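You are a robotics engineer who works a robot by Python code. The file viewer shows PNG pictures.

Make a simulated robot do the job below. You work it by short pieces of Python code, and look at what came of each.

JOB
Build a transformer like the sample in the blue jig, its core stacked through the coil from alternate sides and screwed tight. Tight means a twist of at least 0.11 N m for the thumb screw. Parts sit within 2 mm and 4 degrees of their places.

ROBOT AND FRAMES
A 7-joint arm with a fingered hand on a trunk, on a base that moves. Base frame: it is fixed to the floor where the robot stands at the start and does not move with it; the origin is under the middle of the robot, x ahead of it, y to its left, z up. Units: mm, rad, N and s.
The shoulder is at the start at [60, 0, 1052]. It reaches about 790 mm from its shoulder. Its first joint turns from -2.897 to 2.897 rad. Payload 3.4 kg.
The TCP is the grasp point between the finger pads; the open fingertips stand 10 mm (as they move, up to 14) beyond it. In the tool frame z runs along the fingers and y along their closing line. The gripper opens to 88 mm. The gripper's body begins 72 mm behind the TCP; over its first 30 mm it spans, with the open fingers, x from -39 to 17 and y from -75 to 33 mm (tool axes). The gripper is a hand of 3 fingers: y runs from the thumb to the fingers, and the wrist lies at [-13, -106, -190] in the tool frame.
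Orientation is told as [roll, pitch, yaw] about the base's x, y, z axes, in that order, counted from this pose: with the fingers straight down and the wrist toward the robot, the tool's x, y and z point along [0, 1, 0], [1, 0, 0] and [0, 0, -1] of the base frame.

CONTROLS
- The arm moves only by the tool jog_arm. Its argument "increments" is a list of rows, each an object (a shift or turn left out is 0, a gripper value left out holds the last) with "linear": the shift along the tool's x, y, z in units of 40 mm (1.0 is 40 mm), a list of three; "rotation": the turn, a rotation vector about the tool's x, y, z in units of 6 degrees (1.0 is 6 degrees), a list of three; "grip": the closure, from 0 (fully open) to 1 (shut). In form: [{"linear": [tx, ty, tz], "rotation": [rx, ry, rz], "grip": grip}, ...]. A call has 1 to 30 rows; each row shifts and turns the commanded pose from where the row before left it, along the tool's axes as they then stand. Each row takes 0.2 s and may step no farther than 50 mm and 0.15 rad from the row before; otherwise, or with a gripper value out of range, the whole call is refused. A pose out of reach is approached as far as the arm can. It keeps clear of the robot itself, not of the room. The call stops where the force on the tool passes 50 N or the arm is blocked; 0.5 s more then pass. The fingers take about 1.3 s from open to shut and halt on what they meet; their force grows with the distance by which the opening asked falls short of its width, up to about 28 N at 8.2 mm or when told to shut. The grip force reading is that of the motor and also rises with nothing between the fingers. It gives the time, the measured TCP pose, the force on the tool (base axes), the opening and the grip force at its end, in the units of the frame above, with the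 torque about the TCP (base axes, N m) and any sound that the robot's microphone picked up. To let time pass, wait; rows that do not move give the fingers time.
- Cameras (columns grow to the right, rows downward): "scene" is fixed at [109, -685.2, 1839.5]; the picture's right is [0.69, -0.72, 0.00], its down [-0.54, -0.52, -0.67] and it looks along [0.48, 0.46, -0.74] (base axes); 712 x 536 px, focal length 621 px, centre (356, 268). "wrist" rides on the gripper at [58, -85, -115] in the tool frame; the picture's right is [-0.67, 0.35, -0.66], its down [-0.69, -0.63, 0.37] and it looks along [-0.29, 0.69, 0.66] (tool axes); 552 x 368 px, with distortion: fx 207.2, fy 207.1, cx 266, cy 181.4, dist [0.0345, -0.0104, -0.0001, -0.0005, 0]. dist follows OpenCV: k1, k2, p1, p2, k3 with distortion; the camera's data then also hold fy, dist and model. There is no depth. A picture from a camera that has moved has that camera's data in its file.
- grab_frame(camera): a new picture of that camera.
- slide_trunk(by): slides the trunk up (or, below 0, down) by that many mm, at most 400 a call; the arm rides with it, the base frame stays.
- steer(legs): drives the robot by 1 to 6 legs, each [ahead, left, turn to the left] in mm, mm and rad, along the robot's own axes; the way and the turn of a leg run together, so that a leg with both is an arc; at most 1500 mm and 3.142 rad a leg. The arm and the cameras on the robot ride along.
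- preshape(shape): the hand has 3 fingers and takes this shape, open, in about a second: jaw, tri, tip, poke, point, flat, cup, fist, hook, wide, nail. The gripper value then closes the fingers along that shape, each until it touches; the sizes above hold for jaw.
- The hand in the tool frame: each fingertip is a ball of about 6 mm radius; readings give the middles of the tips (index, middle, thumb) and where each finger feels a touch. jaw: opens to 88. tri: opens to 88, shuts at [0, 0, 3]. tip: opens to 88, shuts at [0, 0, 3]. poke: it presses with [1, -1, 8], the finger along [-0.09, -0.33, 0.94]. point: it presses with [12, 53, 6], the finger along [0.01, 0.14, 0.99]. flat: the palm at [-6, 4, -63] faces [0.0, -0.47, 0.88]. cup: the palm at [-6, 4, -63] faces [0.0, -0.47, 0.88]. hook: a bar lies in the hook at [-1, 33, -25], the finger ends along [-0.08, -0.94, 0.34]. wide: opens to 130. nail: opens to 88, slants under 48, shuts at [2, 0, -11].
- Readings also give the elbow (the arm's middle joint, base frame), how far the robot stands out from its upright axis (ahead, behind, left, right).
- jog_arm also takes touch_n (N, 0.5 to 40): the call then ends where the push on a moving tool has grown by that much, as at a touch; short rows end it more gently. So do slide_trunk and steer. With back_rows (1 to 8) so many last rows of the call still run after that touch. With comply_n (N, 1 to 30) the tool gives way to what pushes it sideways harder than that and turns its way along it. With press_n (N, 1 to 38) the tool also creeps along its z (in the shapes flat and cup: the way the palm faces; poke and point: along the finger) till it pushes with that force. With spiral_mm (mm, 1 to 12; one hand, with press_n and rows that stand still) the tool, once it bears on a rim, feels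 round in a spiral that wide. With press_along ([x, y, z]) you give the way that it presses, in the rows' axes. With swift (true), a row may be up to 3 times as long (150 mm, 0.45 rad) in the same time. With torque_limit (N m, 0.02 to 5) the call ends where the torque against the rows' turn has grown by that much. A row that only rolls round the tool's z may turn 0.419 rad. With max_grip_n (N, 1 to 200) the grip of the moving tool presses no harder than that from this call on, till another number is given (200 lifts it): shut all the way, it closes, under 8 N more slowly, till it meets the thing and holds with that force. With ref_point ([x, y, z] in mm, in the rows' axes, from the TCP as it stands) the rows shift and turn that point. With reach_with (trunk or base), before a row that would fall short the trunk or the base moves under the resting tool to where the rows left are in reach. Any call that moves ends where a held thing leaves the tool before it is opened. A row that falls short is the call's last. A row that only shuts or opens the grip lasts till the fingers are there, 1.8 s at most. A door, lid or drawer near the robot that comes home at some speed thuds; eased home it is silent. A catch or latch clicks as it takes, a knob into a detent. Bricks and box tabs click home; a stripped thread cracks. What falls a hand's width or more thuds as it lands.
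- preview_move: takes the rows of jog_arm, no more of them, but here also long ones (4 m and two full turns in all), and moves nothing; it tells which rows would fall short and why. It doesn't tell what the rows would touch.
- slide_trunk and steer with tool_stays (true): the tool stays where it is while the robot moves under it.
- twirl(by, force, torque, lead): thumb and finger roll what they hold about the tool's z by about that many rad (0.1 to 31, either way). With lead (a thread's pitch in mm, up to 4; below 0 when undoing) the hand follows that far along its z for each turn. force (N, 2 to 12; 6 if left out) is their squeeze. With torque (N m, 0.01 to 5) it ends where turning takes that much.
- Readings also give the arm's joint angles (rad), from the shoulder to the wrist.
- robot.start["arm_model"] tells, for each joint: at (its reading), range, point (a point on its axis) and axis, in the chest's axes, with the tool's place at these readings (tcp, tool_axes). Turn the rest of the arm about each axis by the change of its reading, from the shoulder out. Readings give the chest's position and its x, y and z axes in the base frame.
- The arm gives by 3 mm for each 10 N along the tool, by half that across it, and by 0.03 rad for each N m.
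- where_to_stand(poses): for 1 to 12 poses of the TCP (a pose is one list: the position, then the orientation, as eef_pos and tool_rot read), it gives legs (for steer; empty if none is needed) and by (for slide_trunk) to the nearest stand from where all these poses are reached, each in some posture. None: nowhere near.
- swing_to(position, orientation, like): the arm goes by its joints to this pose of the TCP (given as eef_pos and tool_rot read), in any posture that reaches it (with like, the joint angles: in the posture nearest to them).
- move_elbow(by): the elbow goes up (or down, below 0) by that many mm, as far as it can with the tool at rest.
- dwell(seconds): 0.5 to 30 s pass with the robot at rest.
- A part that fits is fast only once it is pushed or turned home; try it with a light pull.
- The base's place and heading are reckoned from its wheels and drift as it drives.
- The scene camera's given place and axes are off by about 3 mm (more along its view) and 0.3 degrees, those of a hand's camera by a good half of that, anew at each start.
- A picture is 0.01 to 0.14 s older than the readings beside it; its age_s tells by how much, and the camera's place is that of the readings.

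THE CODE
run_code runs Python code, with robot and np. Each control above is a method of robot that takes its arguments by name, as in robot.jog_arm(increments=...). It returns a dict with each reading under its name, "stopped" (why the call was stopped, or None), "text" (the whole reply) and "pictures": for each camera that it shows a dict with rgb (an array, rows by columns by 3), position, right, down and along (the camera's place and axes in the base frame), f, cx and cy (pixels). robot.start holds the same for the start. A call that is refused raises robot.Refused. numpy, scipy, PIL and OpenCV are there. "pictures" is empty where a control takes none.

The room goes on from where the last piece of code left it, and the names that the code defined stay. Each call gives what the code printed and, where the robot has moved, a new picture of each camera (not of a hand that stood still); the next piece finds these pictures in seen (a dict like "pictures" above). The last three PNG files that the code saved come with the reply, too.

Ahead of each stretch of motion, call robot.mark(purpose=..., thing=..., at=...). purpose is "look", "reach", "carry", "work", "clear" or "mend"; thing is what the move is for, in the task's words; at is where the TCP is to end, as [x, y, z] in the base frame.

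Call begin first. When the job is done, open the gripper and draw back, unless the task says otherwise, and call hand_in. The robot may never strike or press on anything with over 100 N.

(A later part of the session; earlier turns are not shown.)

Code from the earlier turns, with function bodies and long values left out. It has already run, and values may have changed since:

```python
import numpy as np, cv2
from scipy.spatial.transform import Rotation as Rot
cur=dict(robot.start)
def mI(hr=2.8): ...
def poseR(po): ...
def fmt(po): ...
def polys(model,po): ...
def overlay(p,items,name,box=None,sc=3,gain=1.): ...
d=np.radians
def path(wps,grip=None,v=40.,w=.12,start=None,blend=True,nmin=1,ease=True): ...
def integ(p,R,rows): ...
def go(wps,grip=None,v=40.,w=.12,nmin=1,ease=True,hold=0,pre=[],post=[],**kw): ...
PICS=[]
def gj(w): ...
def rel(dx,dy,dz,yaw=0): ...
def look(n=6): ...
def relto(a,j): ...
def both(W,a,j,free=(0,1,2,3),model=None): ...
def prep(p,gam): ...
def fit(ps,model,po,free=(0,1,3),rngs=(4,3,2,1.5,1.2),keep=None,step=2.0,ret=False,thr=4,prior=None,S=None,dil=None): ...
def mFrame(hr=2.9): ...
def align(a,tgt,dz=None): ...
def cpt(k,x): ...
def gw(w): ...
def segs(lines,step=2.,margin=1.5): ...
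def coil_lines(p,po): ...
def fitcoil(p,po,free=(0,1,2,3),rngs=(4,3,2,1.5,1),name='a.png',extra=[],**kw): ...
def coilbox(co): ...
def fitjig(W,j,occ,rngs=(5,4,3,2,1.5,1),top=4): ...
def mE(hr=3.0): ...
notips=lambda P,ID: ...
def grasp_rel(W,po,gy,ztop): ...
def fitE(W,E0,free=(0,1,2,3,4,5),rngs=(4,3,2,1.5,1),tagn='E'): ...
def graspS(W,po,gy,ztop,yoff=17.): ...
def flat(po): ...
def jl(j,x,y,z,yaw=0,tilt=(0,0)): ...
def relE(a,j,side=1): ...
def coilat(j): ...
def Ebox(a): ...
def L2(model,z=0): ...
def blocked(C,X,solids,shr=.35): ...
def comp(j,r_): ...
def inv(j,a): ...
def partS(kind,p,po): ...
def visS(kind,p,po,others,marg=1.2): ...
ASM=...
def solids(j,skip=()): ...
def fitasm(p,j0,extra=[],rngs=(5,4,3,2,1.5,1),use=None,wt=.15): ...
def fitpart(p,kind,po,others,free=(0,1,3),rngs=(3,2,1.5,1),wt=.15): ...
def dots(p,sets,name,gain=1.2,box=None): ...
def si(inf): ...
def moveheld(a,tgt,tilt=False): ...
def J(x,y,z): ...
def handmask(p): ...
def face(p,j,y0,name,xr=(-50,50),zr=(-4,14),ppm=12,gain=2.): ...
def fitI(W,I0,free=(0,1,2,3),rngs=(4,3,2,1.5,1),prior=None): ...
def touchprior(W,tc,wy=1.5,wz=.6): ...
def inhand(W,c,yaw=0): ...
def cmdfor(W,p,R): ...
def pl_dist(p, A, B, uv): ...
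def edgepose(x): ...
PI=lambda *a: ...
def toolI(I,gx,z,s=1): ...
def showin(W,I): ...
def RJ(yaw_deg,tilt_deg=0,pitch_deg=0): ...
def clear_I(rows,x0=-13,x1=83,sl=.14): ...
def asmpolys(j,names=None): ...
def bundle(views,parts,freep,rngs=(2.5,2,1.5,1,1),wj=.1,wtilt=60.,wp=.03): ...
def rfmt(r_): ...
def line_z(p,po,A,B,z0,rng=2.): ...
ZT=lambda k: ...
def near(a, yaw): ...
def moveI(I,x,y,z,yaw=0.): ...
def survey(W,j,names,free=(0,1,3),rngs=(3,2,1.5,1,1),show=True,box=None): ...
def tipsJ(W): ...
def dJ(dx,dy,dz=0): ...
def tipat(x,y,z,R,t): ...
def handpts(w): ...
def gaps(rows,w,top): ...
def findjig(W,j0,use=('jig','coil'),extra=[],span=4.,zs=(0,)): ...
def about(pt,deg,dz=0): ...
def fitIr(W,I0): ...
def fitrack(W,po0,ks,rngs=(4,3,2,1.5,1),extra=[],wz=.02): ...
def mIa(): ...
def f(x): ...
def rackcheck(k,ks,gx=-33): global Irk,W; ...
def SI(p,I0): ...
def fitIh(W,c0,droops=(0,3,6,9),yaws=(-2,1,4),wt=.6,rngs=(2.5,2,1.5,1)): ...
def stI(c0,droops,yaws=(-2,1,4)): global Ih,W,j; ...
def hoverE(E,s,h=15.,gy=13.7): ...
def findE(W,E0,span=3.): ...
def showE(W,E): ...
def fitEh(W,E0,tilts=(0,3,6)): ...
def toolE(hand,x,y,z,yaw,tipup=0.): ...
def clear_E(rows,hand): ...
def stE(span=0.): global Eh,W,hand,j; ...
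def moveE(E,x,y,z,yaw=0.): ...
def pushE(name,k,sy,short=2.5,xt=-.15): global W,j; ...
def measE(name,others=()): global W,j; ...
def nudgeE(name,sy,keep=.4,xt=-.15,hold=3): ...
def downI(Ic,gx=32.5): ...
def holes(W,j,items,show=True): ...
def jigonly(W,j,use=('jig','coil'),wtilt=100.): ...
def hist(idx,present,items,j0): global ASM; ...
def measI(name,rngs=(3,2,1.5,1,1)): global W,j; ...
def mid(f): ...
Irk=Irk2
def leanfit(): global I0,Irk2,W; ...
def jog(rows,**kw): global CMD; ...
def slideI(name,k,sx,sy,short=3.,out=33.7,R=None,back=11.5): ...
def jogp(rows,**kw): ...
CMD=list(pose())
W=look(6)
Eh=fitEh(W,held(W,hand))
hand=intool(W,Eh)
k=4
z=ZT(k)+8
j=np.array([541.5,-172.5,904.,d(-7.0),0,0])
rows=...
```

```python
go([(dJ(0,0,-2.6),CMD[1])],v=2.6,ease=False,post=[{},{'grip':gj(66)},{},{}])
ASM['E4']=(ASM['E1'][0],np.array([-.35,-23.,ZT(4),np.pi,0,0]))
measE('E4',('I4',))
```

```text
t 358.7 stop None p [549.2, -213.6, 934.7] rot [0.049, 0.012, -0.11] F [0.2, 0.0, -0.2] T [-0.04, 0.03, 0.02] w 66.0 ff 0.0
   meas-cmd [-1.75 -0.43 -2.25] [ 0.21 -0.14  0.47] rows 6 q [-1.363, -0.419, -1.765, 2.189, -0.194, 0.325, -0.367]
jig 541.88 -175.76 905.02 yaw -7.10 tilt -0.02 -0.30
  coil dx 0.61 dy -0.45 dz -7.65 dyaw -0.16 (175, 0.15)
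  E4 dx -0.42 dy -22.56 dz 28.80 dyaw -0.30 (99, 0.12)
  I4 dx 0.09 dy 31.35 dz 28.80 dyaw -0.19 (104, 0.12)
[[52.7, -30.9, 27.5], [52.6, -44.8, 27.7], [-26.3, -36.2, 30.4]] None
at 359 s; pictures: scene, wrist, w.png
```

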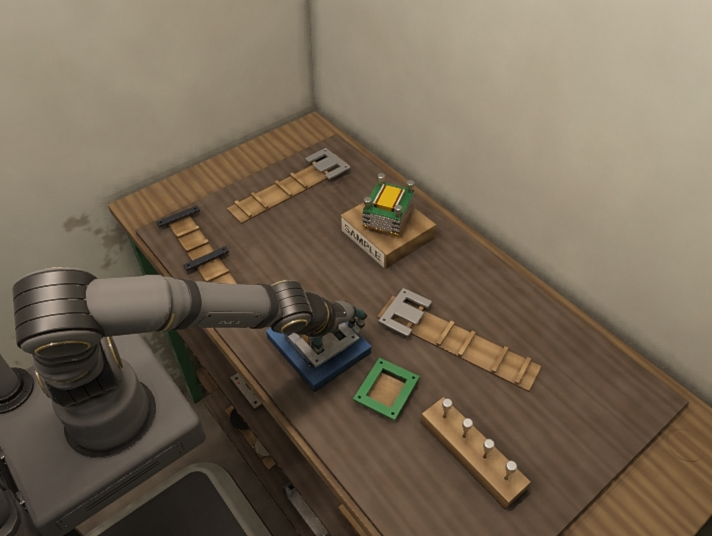

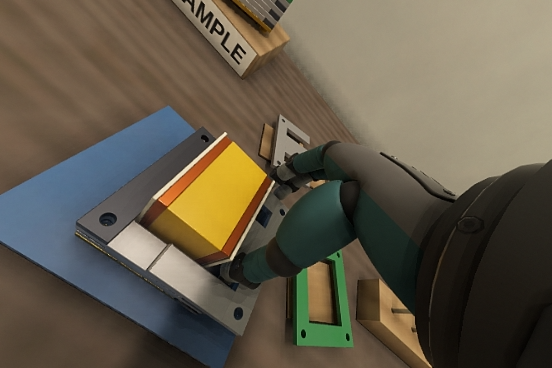

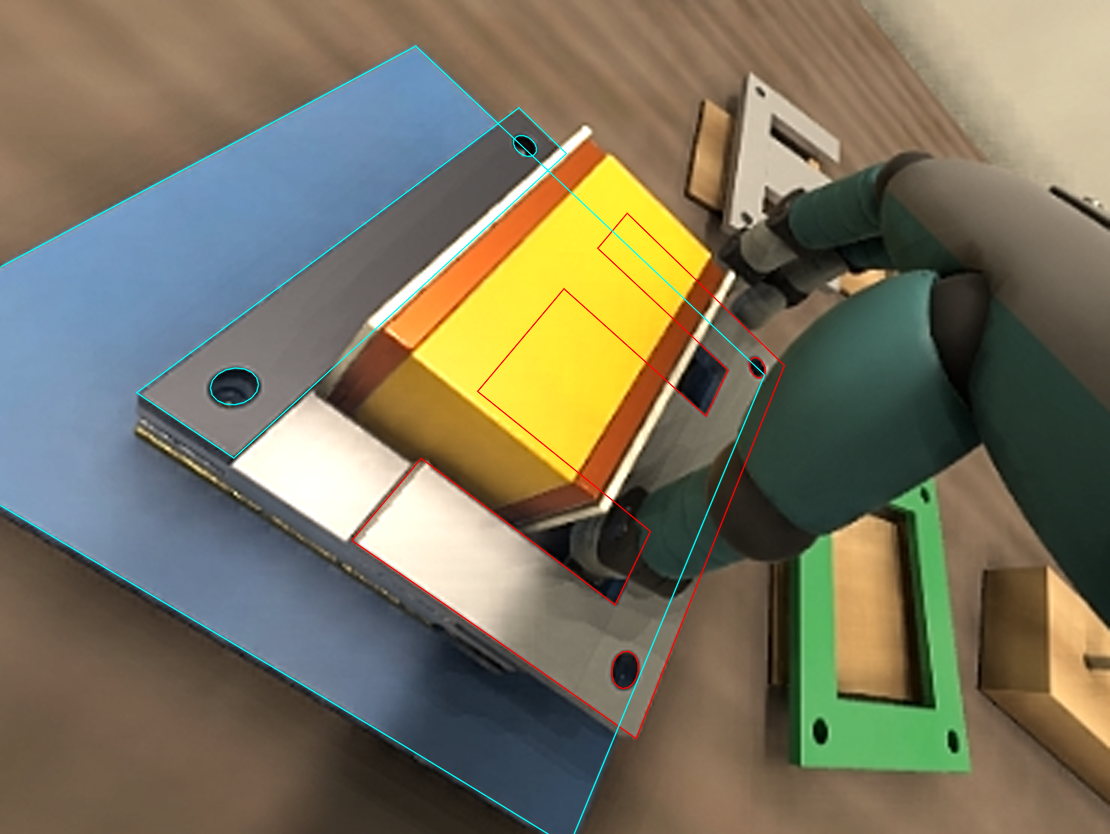

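```python
def pushE(name,k,sy,short=2.5,xt=-.15,dx0=0.,hd=None):
    """E from the sy side; hand at heading about 0"""
    global W,j
    r_=ASM[name][1];hd_,off=(5.9+.35,10.6) if sy>0 else (-3.1,8.3);R=RJ(hd_ if hd is None else hd);zt=ZT(k)-6+4.9
    yb=r_[1]+sy*40;xb=r_[0]-sy*40*np.sin((r_[3]+np.pi/2)%np.pi-np.pi/2);L0=(CMD[0]-j[:3])@poseR(j);top=ZT(k)+15
    robot.mark(purpose='work',thing='E lamination',at=[float(a) for a in J(0,sy*(40+off),zt)])
    rows=path([(J(L0[0]+dx0,L0[1],top),CMD[1],3),(J(1,yb+sy*(off+8),top),R,7),(J(.5,yb+sy*(off+7),zt),R,3),(J(.5,yb+sy*(off+3),zt),R)],v=13,start=tuple(CMD))
    st=integ(CMD[0],CMD[1],rows)[-1]
    rows+=path([(J(.5+np.clip(xt-xb,-1.5,1.5),sy*(40+off+short),zt),R)],v=5.5,start=st)+[{},{}]
    jogp(rows)
    r_[[0,1,3]]=[0,sy*short,0 if sy>0 else np.pi];measE(name)
ASM['E4'][1][0]=-.9
pushE('E4',4,-1,dx0=1.5,xt=-.35)
j_=jigonly(W,j);print(fmt(j_));h=holes(W,j_,[('E4-',-40.4,-34.5,ZT(4)),('E4+',39.6,-34.5,ZT(4)),('I4-',-40.45,31.55,ZT(4)),('I4+',39.55,31.55,ZT(4))])
```

```text
t 362.0 stop None p [536.1, -225.9, 932.7] rot [0.005, -0.001, -0.178] F [-0.6, -0.2, 0.1] T [-0.01, 0.01, -0.02] w 66.7 ff 0.2
   meas-cmd [-0.75  0.42 -0.02] [ 0.27 -0.11  0.  ] rows 16 q [-1.283, -0.356, -1.733, 2.248, -0.188, 0.253, -0.346]
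jig 540.90 -176.14 905.34 yaw -7.17 tilt 0.07 -0.08
  coil dx 0.26 dy -0.21 dz -7.65 dyaw -0.23 (182, 0.19)
  E4 dx 0.25 dy -2.47 dz 28.80 dyaw 0.22 (107, 0.12)
[[41.6, -47.9, 23.3], [40.6, -61.8, 24.1], [-37.6, -48.0, 25.2]] [None, None, [5.6, -40.8, -0.3]]
540.84 -176.23 905.52 yaw -7.13 tilt 0.14 0.12
  E4- x -39.92 y -34.41 r 3.17 n 13 | per mm of z: -0.35 0.41
  I4- x -40.51 y 31.65 r 3.26 n 16 | per mm of z: -0.35 -0.17
  I4+ x 39.68 y 31.63 r 2.97 n 16 | per mm of z: -1.05 -0.17
at 362 s; pictures: scene, wrist, w.png
```

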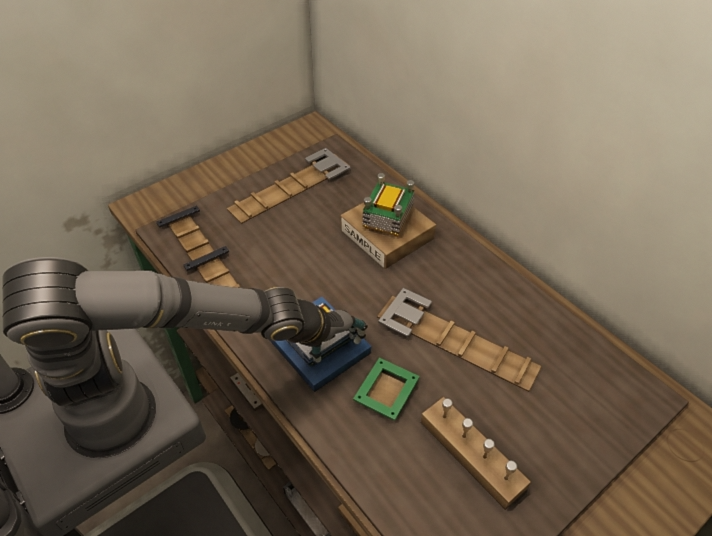

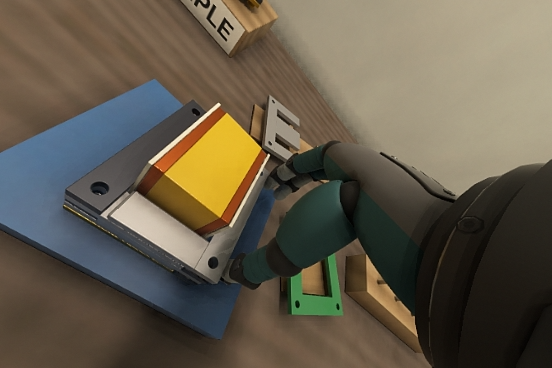

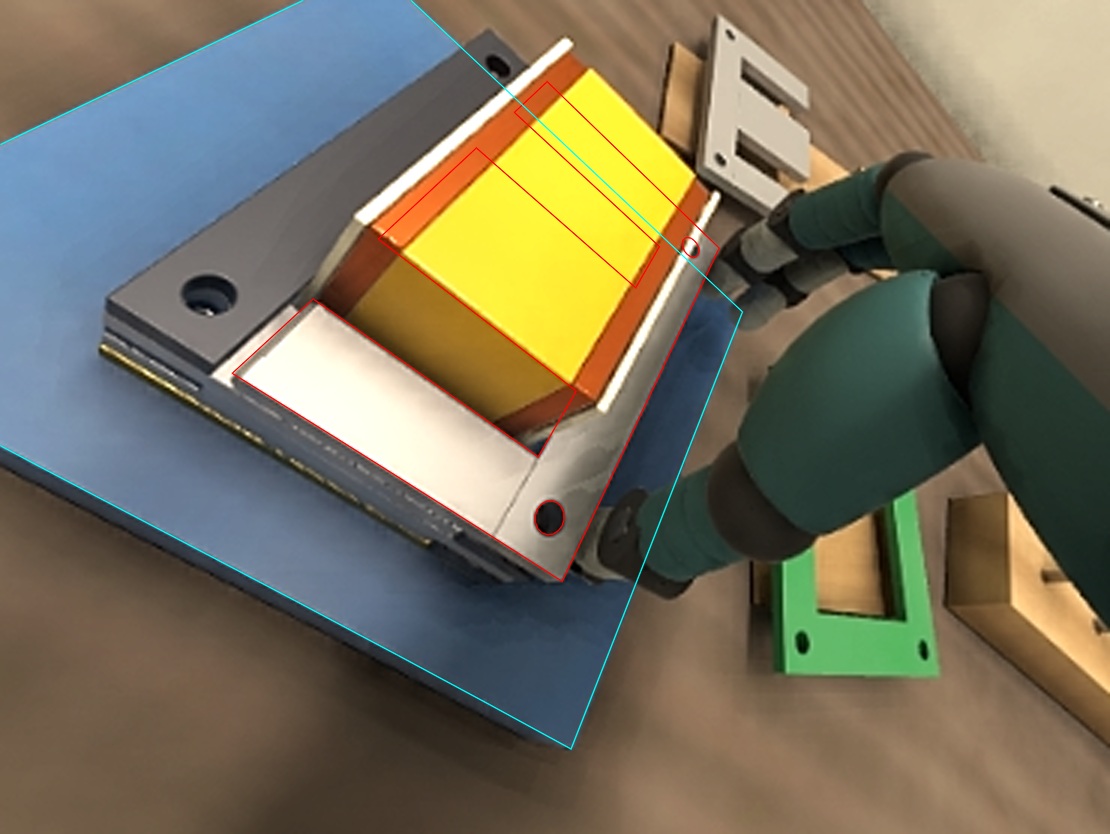

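```python
p,R=about(J(0,-42,0),-.15);go([(p+poseR(j)@[-.45,2.2,0],R)],v=1.5,ease=False,hold=3)
ASM['E4'][1][[0,1,3]]=[-.3,-.1,np.pi]
W=look(8);prep(W,1.);j,inf=fitasm(W,j,rngs=(3,2,1.5,1,1));j=flat(j);j_=jigonly(W,j);print(fmt(j_),cur.get('touch'))
h=holes(W,j_,[('E4-',-40.4,-32.1,ZT(4)),('E4+',39.6,-32.1,ZT(4)),('I4-',-40.45,31.8,ZT(4)),('I4+',39.55,31.8,ZT(4))])
measE('E4',('I4',))
```

```text
t 363.1 stop None p [536.5, -224.1, 932.0] rot [0.005, -0.001, -0.178] F [-0.5, 0.2, 0.1] T [-0.03, 0.0, 0.0] w 66.0 ff 0.1
   meas-cmd [-0.16 -0.01 -0.72] [ 0.27 -0.11  0.15] rows 5 q [-1.262, -0.351, -1.709, 2.255, -0.183, 0.255, -0.346]
541.55 -176.05 904.53 yaw -7.13 tilt 0.17 0.09 [None, None, [6.3, -39.7, 0.7]]
  E4- x -40.06 y -33.10 r 3.15 n 15 | per mm of z: -0.36 0.40
  I4- x -40.45 y 31.64 r 3.24 n 16 | per mm of z: -0.36 -0.15
  I4+ x 39.65 y 31.69 r 3.07 n 16 | per mm of z: -1.05 -0.15
jig 541.61 -175.96 904.30 yaw -7.14 tilt 0.14 -0.12
  coil dx 0.29 dy -0.21 dz -7.65 dyaw -0.24 (183, 0.14)
  E4 dx -0.09 dy -0.88 dz 28.80 dyaw 0.54 (101, 0.13)
  I4 dx -0.09 dy 31.57 dz 28.80 dyaw -0.13 (103, 0.12)
[[40.1, -45.5, 25.2], [39.4, -59.9, 25.1], [-38.8, -46.0, 26.3]] [None, None, [6.3, -39.7, 0.7]]
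at 363 s; pictures: scene, wrist, w.png
```

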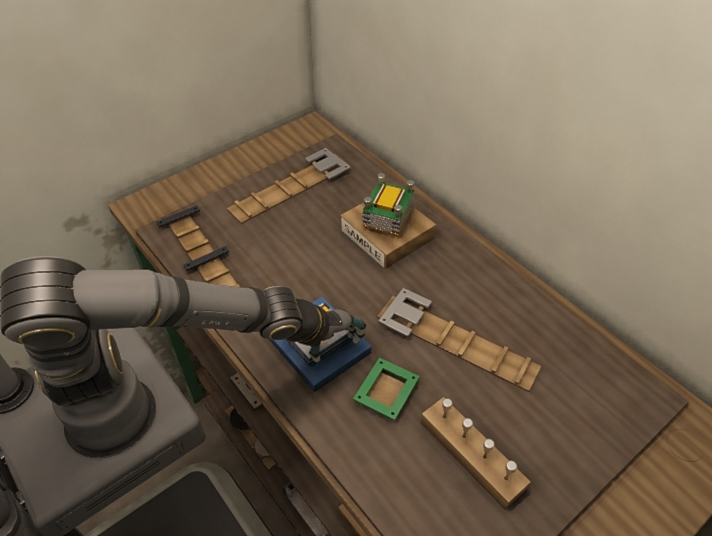

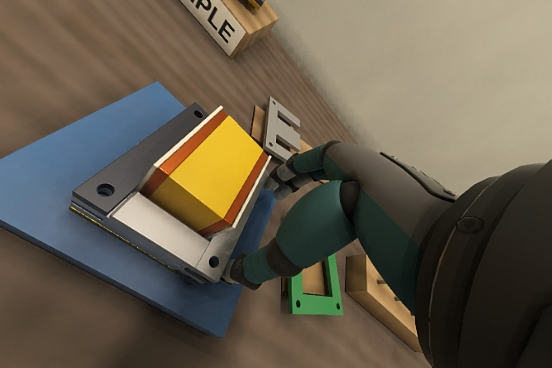

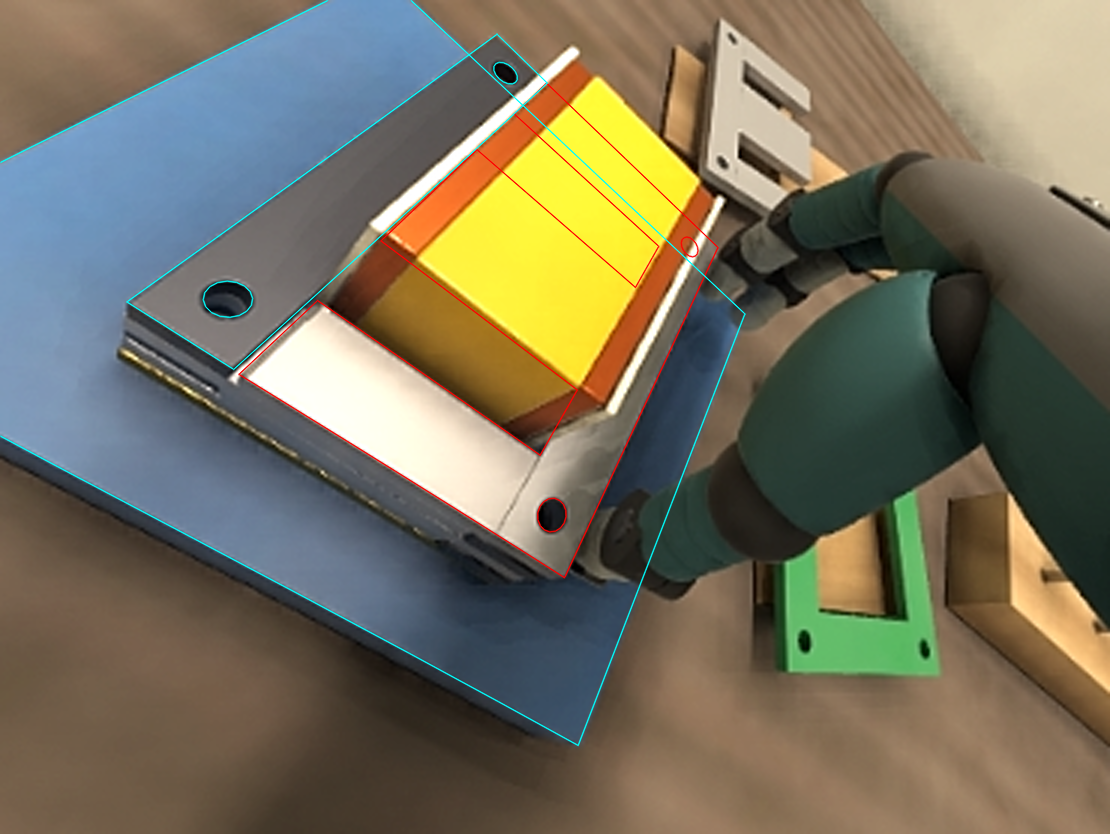

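```python
p,R=about(J(40,-42,0),-.65);go([(p+poseR(j)@[-.1,.15,0],R)],v=1.5,ease=False,hold=3)
ASM['E4'][1][[0,1,3]]=[-.3,-.1,np.pi];ASM['I4'][1][[0,1,3]]=[-.4,31.7,0]
W=look(8);prep(W,1.);j,inf=fitasm(W,j,rngs=(3,2,1.5,1,1));j=flat(j);j_=jigonly(W,j);print(fmt(j_),cur.get('touch'))
h=holes(W,j_,[('E4-',-40.4,-32.1,ZT(4)),('E4+',39.6,-32.1,ZT(4)),('I4-',-40.45,31.8,ZT(4)),('I4+',39.55,31.8,ZT(4))])
measE('E4',('I4',))
```

```text
t 364.2 stop None p [535.3, -223.2, 931.6] rot [0.005, -0.002, -0.186] F [0.0, -0.8, -0.3] T [0.01, 0.02, 0.06] w 65.6 ff 0.1
   meas-cmd [-1.26  0.28 -1.12] [ 0.26 -0.17  0.35] rows 4 q [-1.26, -0.342, -1.707, 2.258, -0.178, 0.25, -0.337]
541.34 -176.04 904.38 yaw -7.13 tilt 0.13 0.08 [None, None, [4.7, -39.5, 0.1]]
  E4- x -40.02 y -32.13 r 3.15 n 15 | per mm of z: -0.35 0.41
  I4- x -40.48 y 31.73 r 3.25 n 16 | per mm of z: -0.35 -0.14
  I4+ x 39.80 y 31.94 r 3.02 n 16 | per mm of z: -1.05 -0.14
jig 541.35 -176.05 904.29 yaw -7.11 tilt 0.20 -0.01
  coil dx 0.08 dy -0.01 dz -7.65 dyaw -0.25 (177, 0.17)
  E4 dx 0.09 dy -0.02 dz 28.80 dyaw 0.07 (98, 0.13)
  I4 dx -0.18 dy 31.83 dz 28.80 dyaw 0.07 (103, 0.13)
[[39.1, -44.4, 24.4], [39.4, -59.5, 25.2], [-38.7, -45.0, 26.3]] [None, None, [4.7, -39.5, 0.1]]
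at 364 s; pictures: scene, wrist, w.png
```

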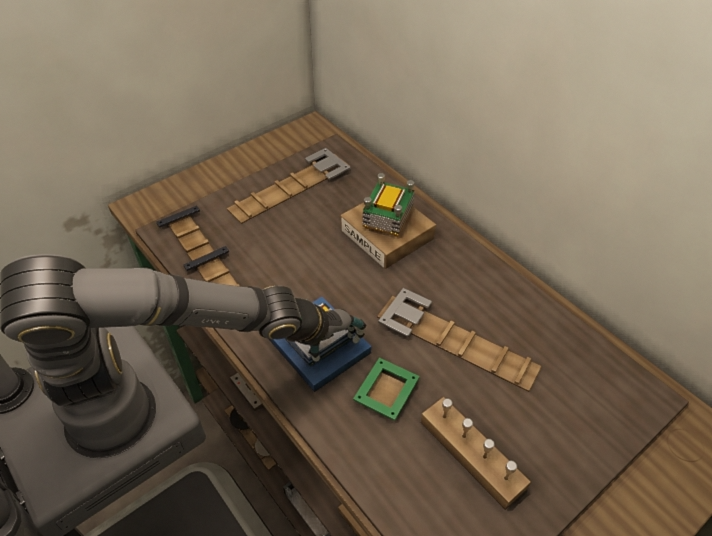

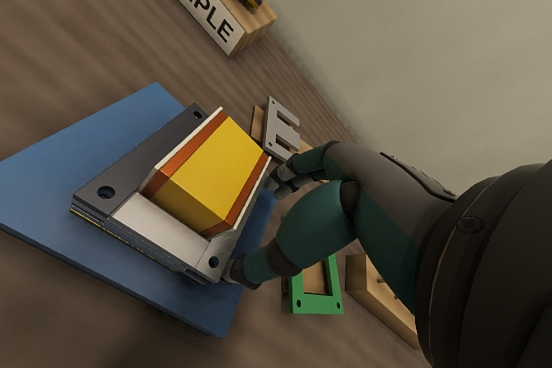

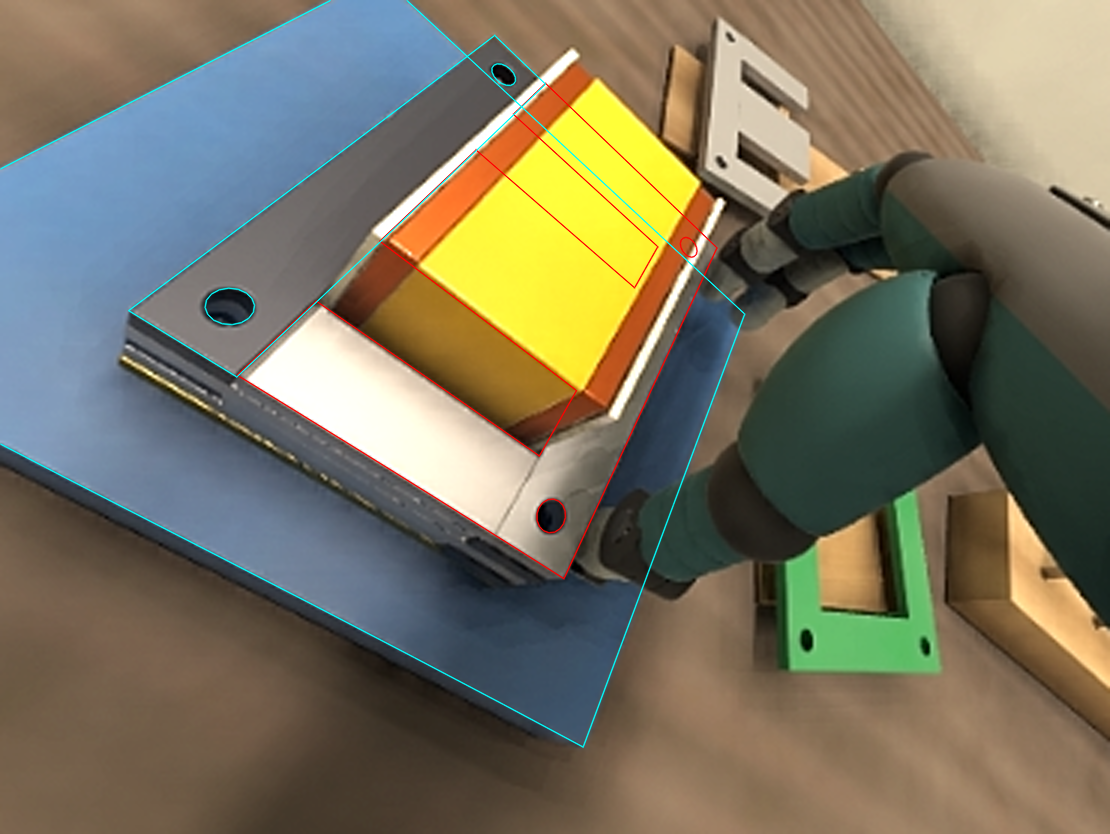

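```python
ASM['E4'][1][[0,1,3]]=[-.05,-.05,np.pi];ASM['I4'][1][[0,1,3]]=[-.4,31.85,0]
I4lean=None
Ic=comp(Irk,np.array([0,-50.,0,0,0,0]));p,R=toolI(Ic,33,15,1);print(p,fmt(Irk))
rows=path([(dJ(0,-9,3),CMD[1],5),(J(0,-58,88),CMD[1],25),(J(5,60,90),RJ(35),40),(p+[0,-25,30],R,25),(p,R)],grip=(gj(26),5),v=38,w=.14,start=tuple(CMD))
gaps(rows,66,29)
Rs_=RJ(90,8);ps=J(62,-50,ZT(5)+16)
r2=path([(p+[0,-10,45],R,30),(J(75,60,88),Rs_,30),(J(70,-50,88),Rs_,20),(ps,Rs_),(J(90,-50,ZT(5)-4),Rs_)],v=49,w=.14,start=(p,R),ease=False)
print(len(rows),len(r2),robot.preview_move(increments=rows+r2)['text'][:400])
```

```text
[555.51612509 134.38562237 915.68598888] 534.40 190.45 900.69 yaw -12.78
tcp xyz | gap to coil, stack, jig
[[  1   0   1   2   3   4   3   0  -4  -9 -13 -17 -21 -23 -24]
 [-57 -53 -30  -6  18  43  71 104 140 176 212 247 282 302 310]
 [ 44  80  88  89  89  89  86  80  73  65  57  50  39  21  11]
 [ 23  29  25  23  23  23  29  50  79 111 143 176 210 229 237]
 [ 11  42  49  50  50  50  48  53  73  99 130 163 195 213 221]
 [ 34  70  78  79  79  79  76  70  70  84 106 134 165 181 188]]
15 10 every row is in reach
fingertips at the last pose, as now bent (base frame): [[624.0, -198.0, 932.0], [638.0, -199.0, 931.0], [619.0, -276.0, 933.0]]
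at 364 s; pictures: scene, wrist
```

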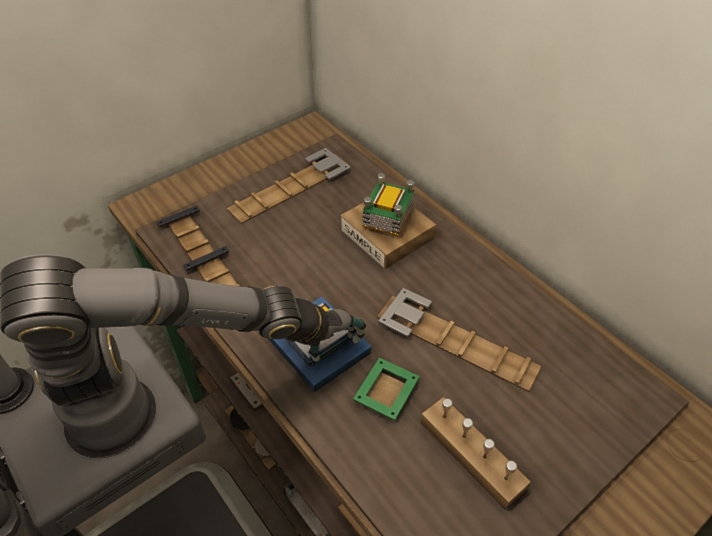

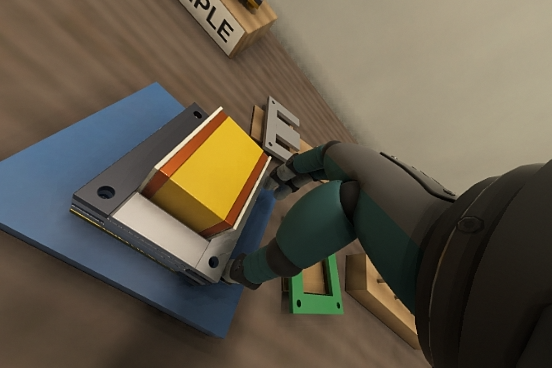

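```python
robot.mark(purpose='reach',thing='I lamination',at=[float(a) for a in p-[0,0,15]])
pre=path([(dJ(0,-4,0),CMD[1])],v=5,start=tuple(CMD));st=integ(CMD[0],CMD[1],pre)[-1]
rows=pre+path([(dJ(0,-12,8),CMD[1],5),(J(0,-60,90),CMD[1],25),(J(5,60,90),RJ(35),40),(p+[0,-25,30],R,25),(p,R)],grip=(gj(26),5),v=36,w=.14,start=st)+[{},{}]
jogp(rows)
Ic=rackcheck(-1,(-1,2))
overlay(W,[[q for k_ in(-1,2) for q in polys(mI(3),comp(Irk,np.array([0,50.*k_,0,0,0,0])))]],'w.png',gain=1.4,box=(0,0,552,368),sc=2)
```

```text
t 368.1 stop None p [555.2, 135.4, 916.5] rot [0.001, 0.001, 1.347] F [-0.5, -0.3, 0.1] T [-0.01, 0.0, -0.01] w 25.6 ff 0.0
   meas-cmd [-0.32  1.01  0.81] [-0.04  0.07 -0.04] rows 19 q [-2.339, -0.791, -1.799, 2.03, -0.332, 0.593, -0.902]
524.38 140.45 899.36 yaw -12.42 {'n': 320, 'med': 0.104, 'inl': 0.92}
in tool: centre [31.69 -0.94 16.36] at x=0: [ 0.   -0.75 16.32] yaw -0.4 droop 0.1 roll -0.1
at 368 s; pictures: scene, wrist, w.png
```

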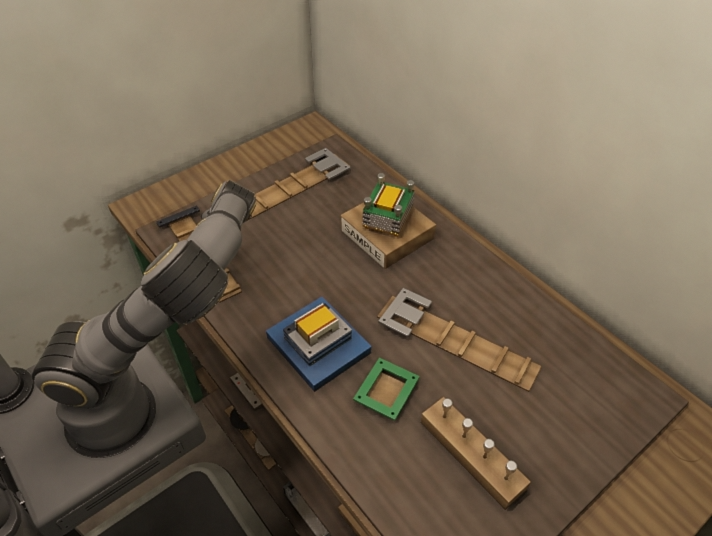

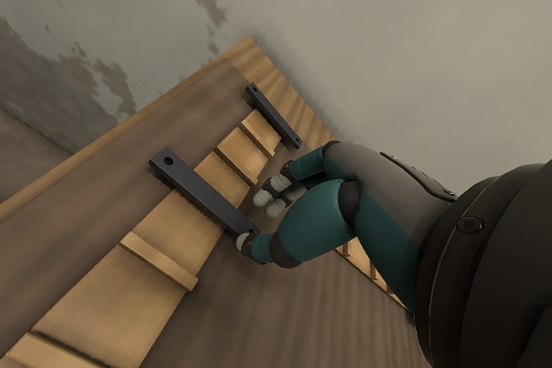

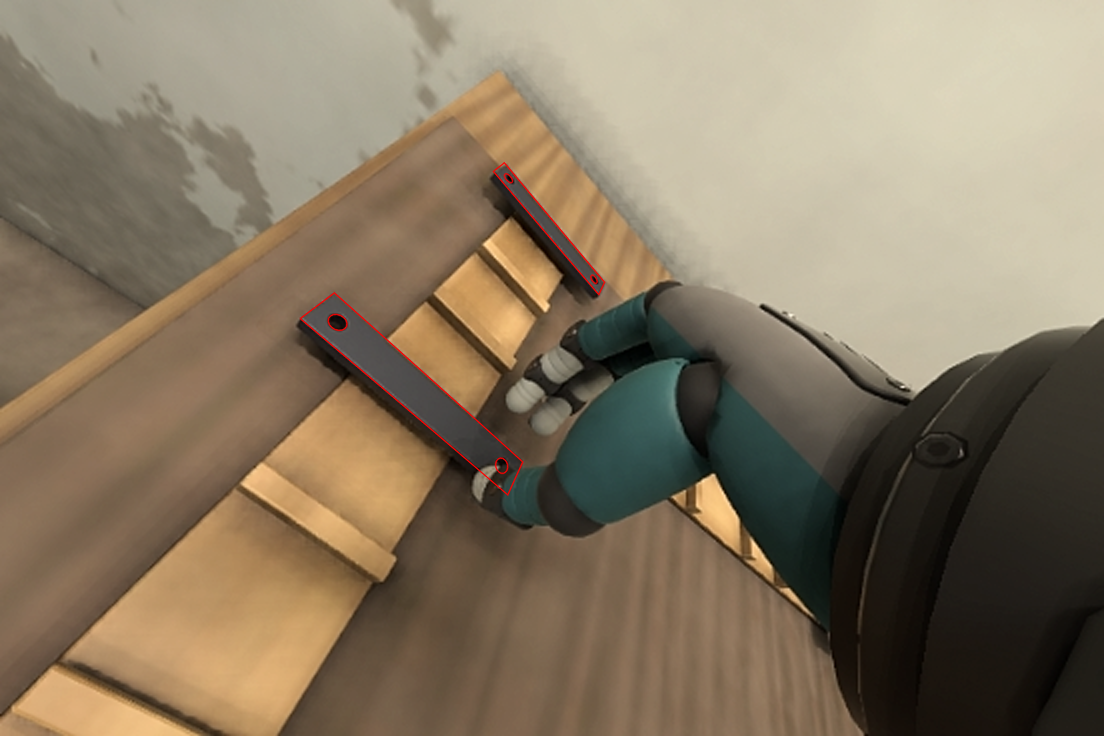

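```python
def lone(Ic):
    I_,inf=fit(W,None,Ic,free=(0,1,2,3),rngs=(3,2,1.5,1),thr=3,S=SI(W,Ic),prior=lambda q:np.r_[.02*(q[:3]-Ic[:3])]);print(fmt(I_),inf);showin(W,I_);return I_
lone(Ic)
# the same two fits on the pictures of the earlier good pick at this heading
for P_ in PICS:
    if abs(P_['tp'][0]-577)<12 and abs(P_['tp'][1]-230)<12 and P_['tp'][2]<925:
        Wk=W;W=P_;prep(W,.7)
        q,inf=fitrack(W,Irk,(-1,1,2),rngs=(4,3,2,1.5,1));I_=comp(q,np.array([0,50.,0,0,0,0]));print('--',P_['tp'].round(1),fmt(I_),si(inf));showin(W,I_);lone(I_);W=Wk
```

```text
524.16 138.08 903.16 yaw -12.25 {'n': 278, 'med': 0.074, 'inl': 0.94, 'dil': 0.0}
in tool: centre [31.38 -3.31 12.57] at x=0: [ 0.   -3.02 12.53] yaw -0.5 droop 0.1 roll -0.1
at 368 s; pictures: none, as the robot has not moved
```

```python
go([(*rel(-1.,-1.1,7),3),rel(-1.,-1.1,15.5)],v=5,touch_n=4,hold=2)
Ic=rackcheck(-1,(-1,2));lone(Ic)
overlay(W,[polys(mIa(),Ic)],'w.png',gain=1.6,box=(100,110,320,280),sc=5)
```

```text
t 369.7 stop None p [556.7, 133.6, 901.2] rot [0.001, 0.001, 1.347] F [-0.9, 0.0, -0.2] T [0.0, -0.04, 0.0] w 25.6 ff 0.2
   meas-cmd [0.45 0.51 1.01] [-0.04  0.07 -0.04] rows 7 q [-2.356, -0.815, -1.841, 2.04, -0.354, 0.559, -0.913]
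524.81 141.67 899.15 yaw -12.48 {'n': 319, 'med': 0.116, 'inl': 0.92}
in tool: centre [32.55  1.4   1.05] at x=0: [0.   1.58 1.04] yaw -0.3 droop 0.0 roll -0.1
524.60 139.74 901.86 yaw -12.18 {'n': 278, 'med': 0.119, 'inl': 0.96, 'dil': 0.0}
in tool: centre [32.34 -0.53 -1.66] at x=0: [ 0.   -0.18 -1.67] yaw -0.6 droop 0.0 roll -0.1
at 370 s; pictures: scene, wrist, w.png
```

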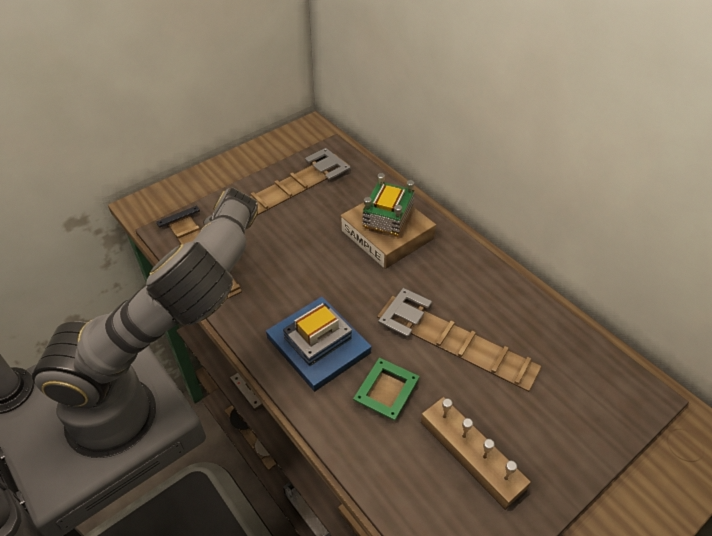

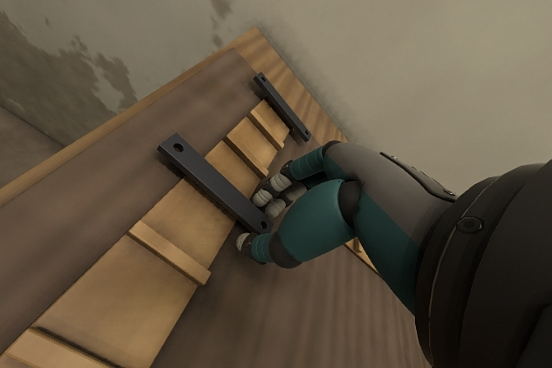

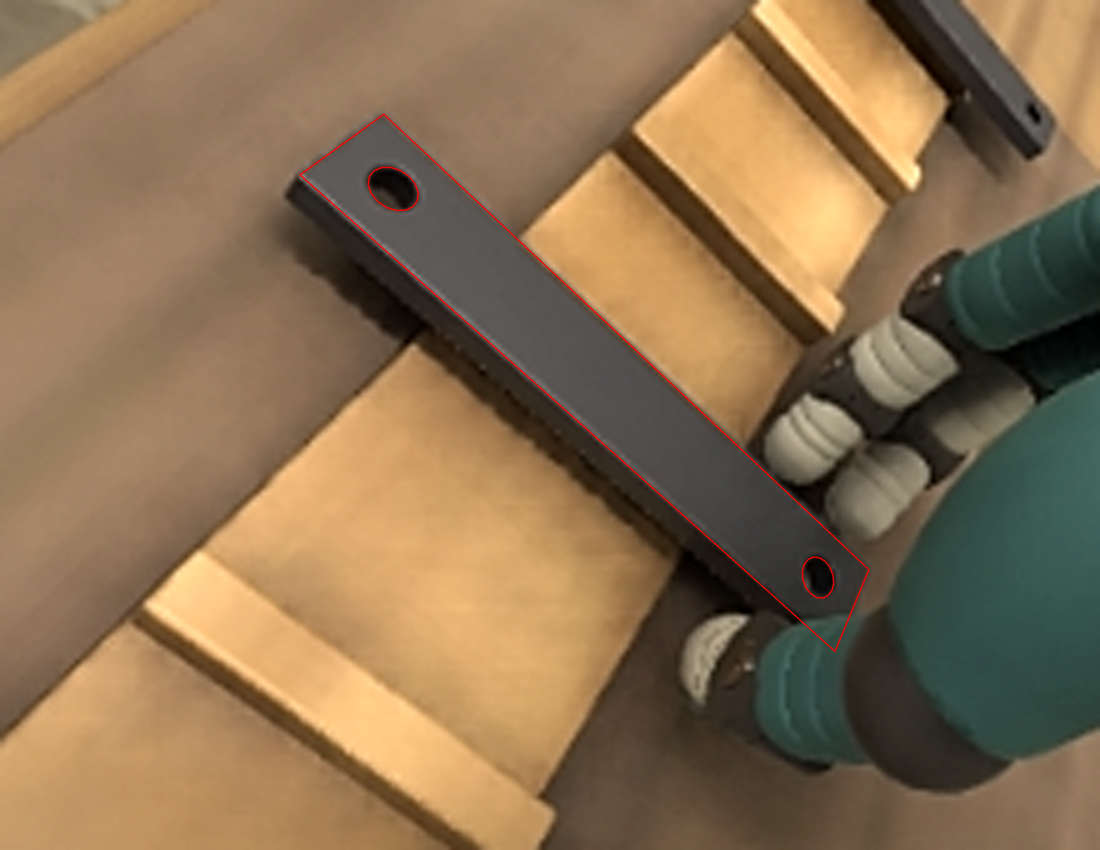

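```python
go([rel(0,0,.4)],v=2,ease=False,post=[{'grip':gj(21)},{'grip':gj(15)},{'grip':gj(9)},{}]);print(cur.get('touch'))
robot.mark(purpose='carry',thing='I lamination',at=[float(a) for a in J(61,-32.5,ZT(5)+5)])
go([(CMD[0]+[0,0,18],CMD[1]@Rot.from_euler('y',d(2)).as_matrix())],v=7,hold=0)
W=look(6);prep(W,.7);Ih=fitIh(W,[32.5,1,0],droops=(0,3,6),yaws=(-6,-3,0,3,6));print(cur.get('touch'))
overlay(W,[polys(mIa(),Ih)],'w.png',gain=1.6,box=(100,110,320,280),sc=5)
```

```text
t 371.7 stop None p [555.5, 133.2, 900.5] rot [0.001, 0.001, 1.347] F [0.7, -0.2, -0.5] T [0.01, -0.01, -0.02] w 13.9 ff 19.9
   meas-cmd [-0.75  0.11  0.71] [-0.04  0.07 -0.04] rows 5 q [-2.358, -0.815, -1.845, 2.04, -0.356, 0.555, -0.911]
[[8.5, 7.7, 2.4], [-8.7, 9.5, 2.4], [-0.8, -7.7, 0.1]]
t 373.4 stop None p [555.2, 134.3, 917.4] rot [0.034, -0.004, 1.349] F [-0.2, -0.2, -1.6] T [0.02, -0.02, 0.0] w 14.0 ff 17.8
   meas-cmd [-1.05  1.21 -0.39] [ 0.21 -0.1   0.08] rows 5 q [-2.339, -0.817, -1.803, 2.005, -0.325, 0.628, -0.906]
524.83 139.79 916.48 yaw -10.07 tilt -0.35 -3.03 {'n': 241, 'med': 0.076, 'inl': 0.97, 'dil': 0.0}
in tool: centre [32.06 -0.41  2.39] at x=0: [ 0.   1.1 -0.4] yaw -2.7 droop 5.0 roll 0.1
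[[5.8, 7.7, 3.4], [-10.0, 8.7, 1.8], [1.5, -6.2, 2.3]]
at 373 s; pictures: scene, wrist, w.png
```

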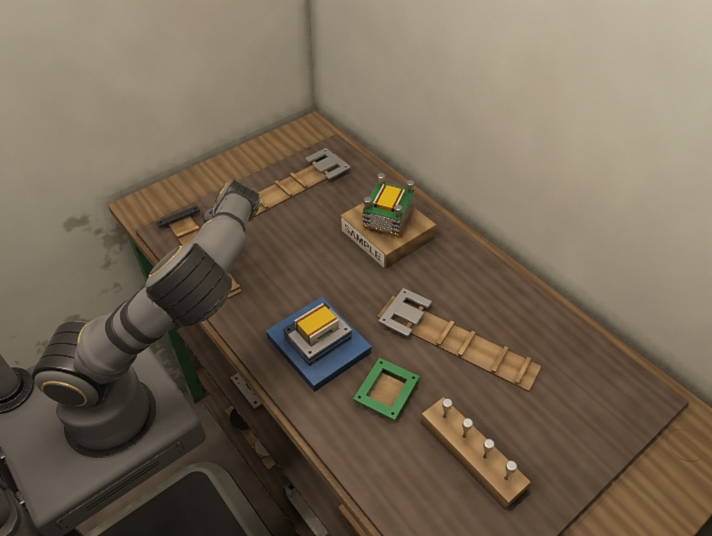

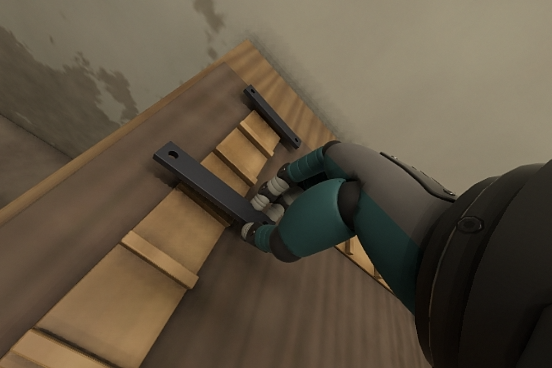

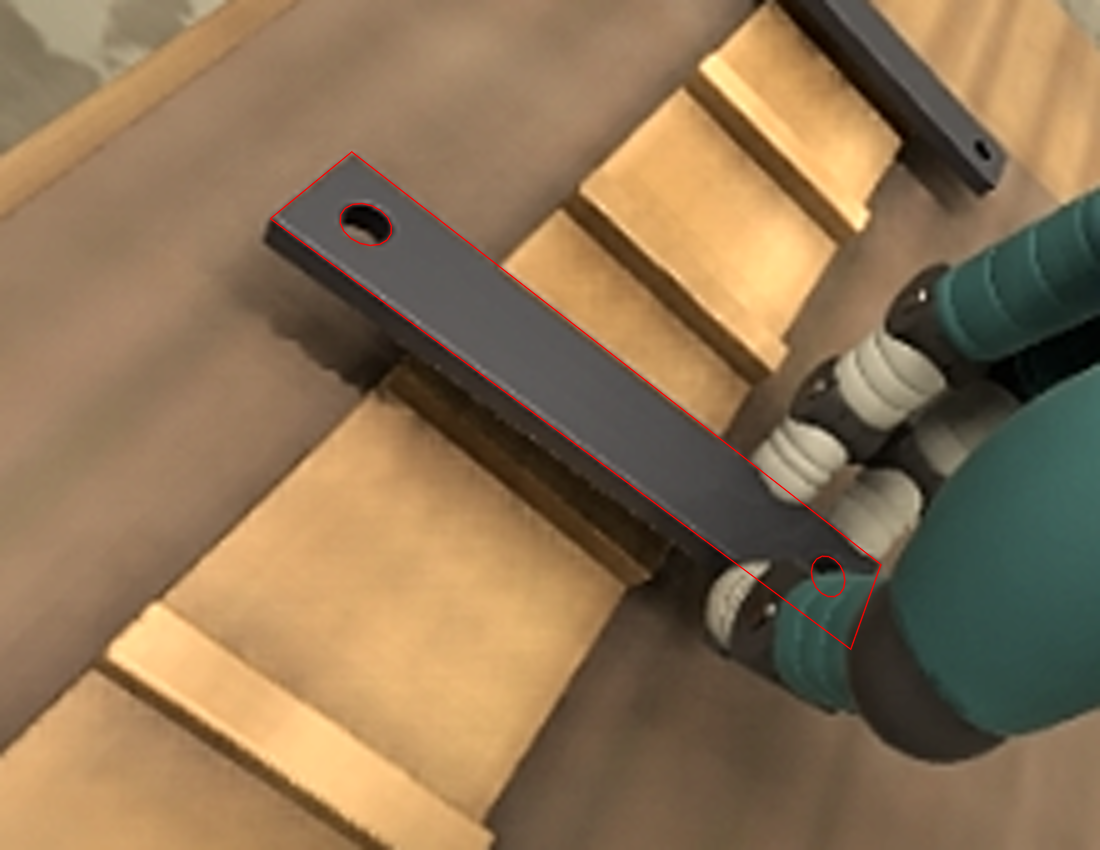

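```python
k=5;Rs_=RJ(88,9);ps=J(60,-52,ZT(k)+16)
rows=path([(J(20,200,60),RJ(86,6),40),(J(62,55,84),Rs_,30),(J(62,-54,84),Rs_,18),(ps,Rs_)],v=33,w=.1,start=tuple(CMD))+[{},{}]
gaps(rows,14,29);jogp(rows)
W=look(6);prep(W,.7);Ih=fitIh(W,[32.1,1.1,-.4],droops=(5,8,11,14),yaws=(-11,-7,-3,1,5,9))
prep(W,1.);j=flat(findjig(W,j,use=None,extra=[('I',Ih)],span=3.));print(relto(Ih,j),tipsJ(W),cur.get('touch'))
overlay(W,[polys(mIa(),Ih),asmpolys(j)],'w.png',gain=1.3)
```

```text
tcp xyz | gap to coil, stack, jig
[[-18  -7   3  14  23  32  40  49  57  61  62  62  62  61  60  60  60]
 [294 268 242 215 188 159 130 101  73  43  12 -18 -48 -53 -52 -52 -52]
 [ 20  31  42  53  61  67  72  76  81  84  84  84  81  61  51  51  51]
 [235 209 184 159 133 106  80  58  41  32  31  31  31  23  19  19  19]
 [221 196 171 147 123 100  78  58  46  46  47  47  45  26  16  16  16]
 [190 166 145 125 107  88  73  67  71  74  74  74  71  51  41  41  41]]
t 376.9 stop None p [593.2, -234.3, 954.5] rot [0.156, -0.002, 1.412] F [-0.4, 0.0, 0.1] T [0.01, -0.02, 0.0] w 14.0 ff 16.3
   meas-cmd [-1.25  0.78 -0.59] [ 0.1  -0.08  0.01] rows 17 q [-2.128, -1.176, -1.93, 0.979, -0.408, 1.705, -1.583]
563.07 -232.25 955.57 yaw -3.45 tilt 1.35 -0.45 {'n': 245, 'med': 0.08, 'inl': 0.92, 'dil': 0.0}
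in tool: centre [31.13 -2.18  4.39] at x=0: [ 0.    0.95 -0.69] yaw -5.7 droop 9.2 roll -0.4
jig 542.07 -174.20 905.18 yaw -7.10 {'n': 530, 'med': 0.096, 'inl': 0.94}
dx 28.01 dy -55.02 dz 50.39 dyaw 3.64 tilt 1.35 -0.45 [[ 55.1 -43.6  47.4]
 [ 68.  -40.   46.1]
 [ 60.4 -65.1  48.9]] [[4.2, 7.6, 2.8], [-9.5, 10.5, 3.1], [-0.5, -7.3, 2.7]]
at 377 s; pictures: scene, wrist, w.png
```

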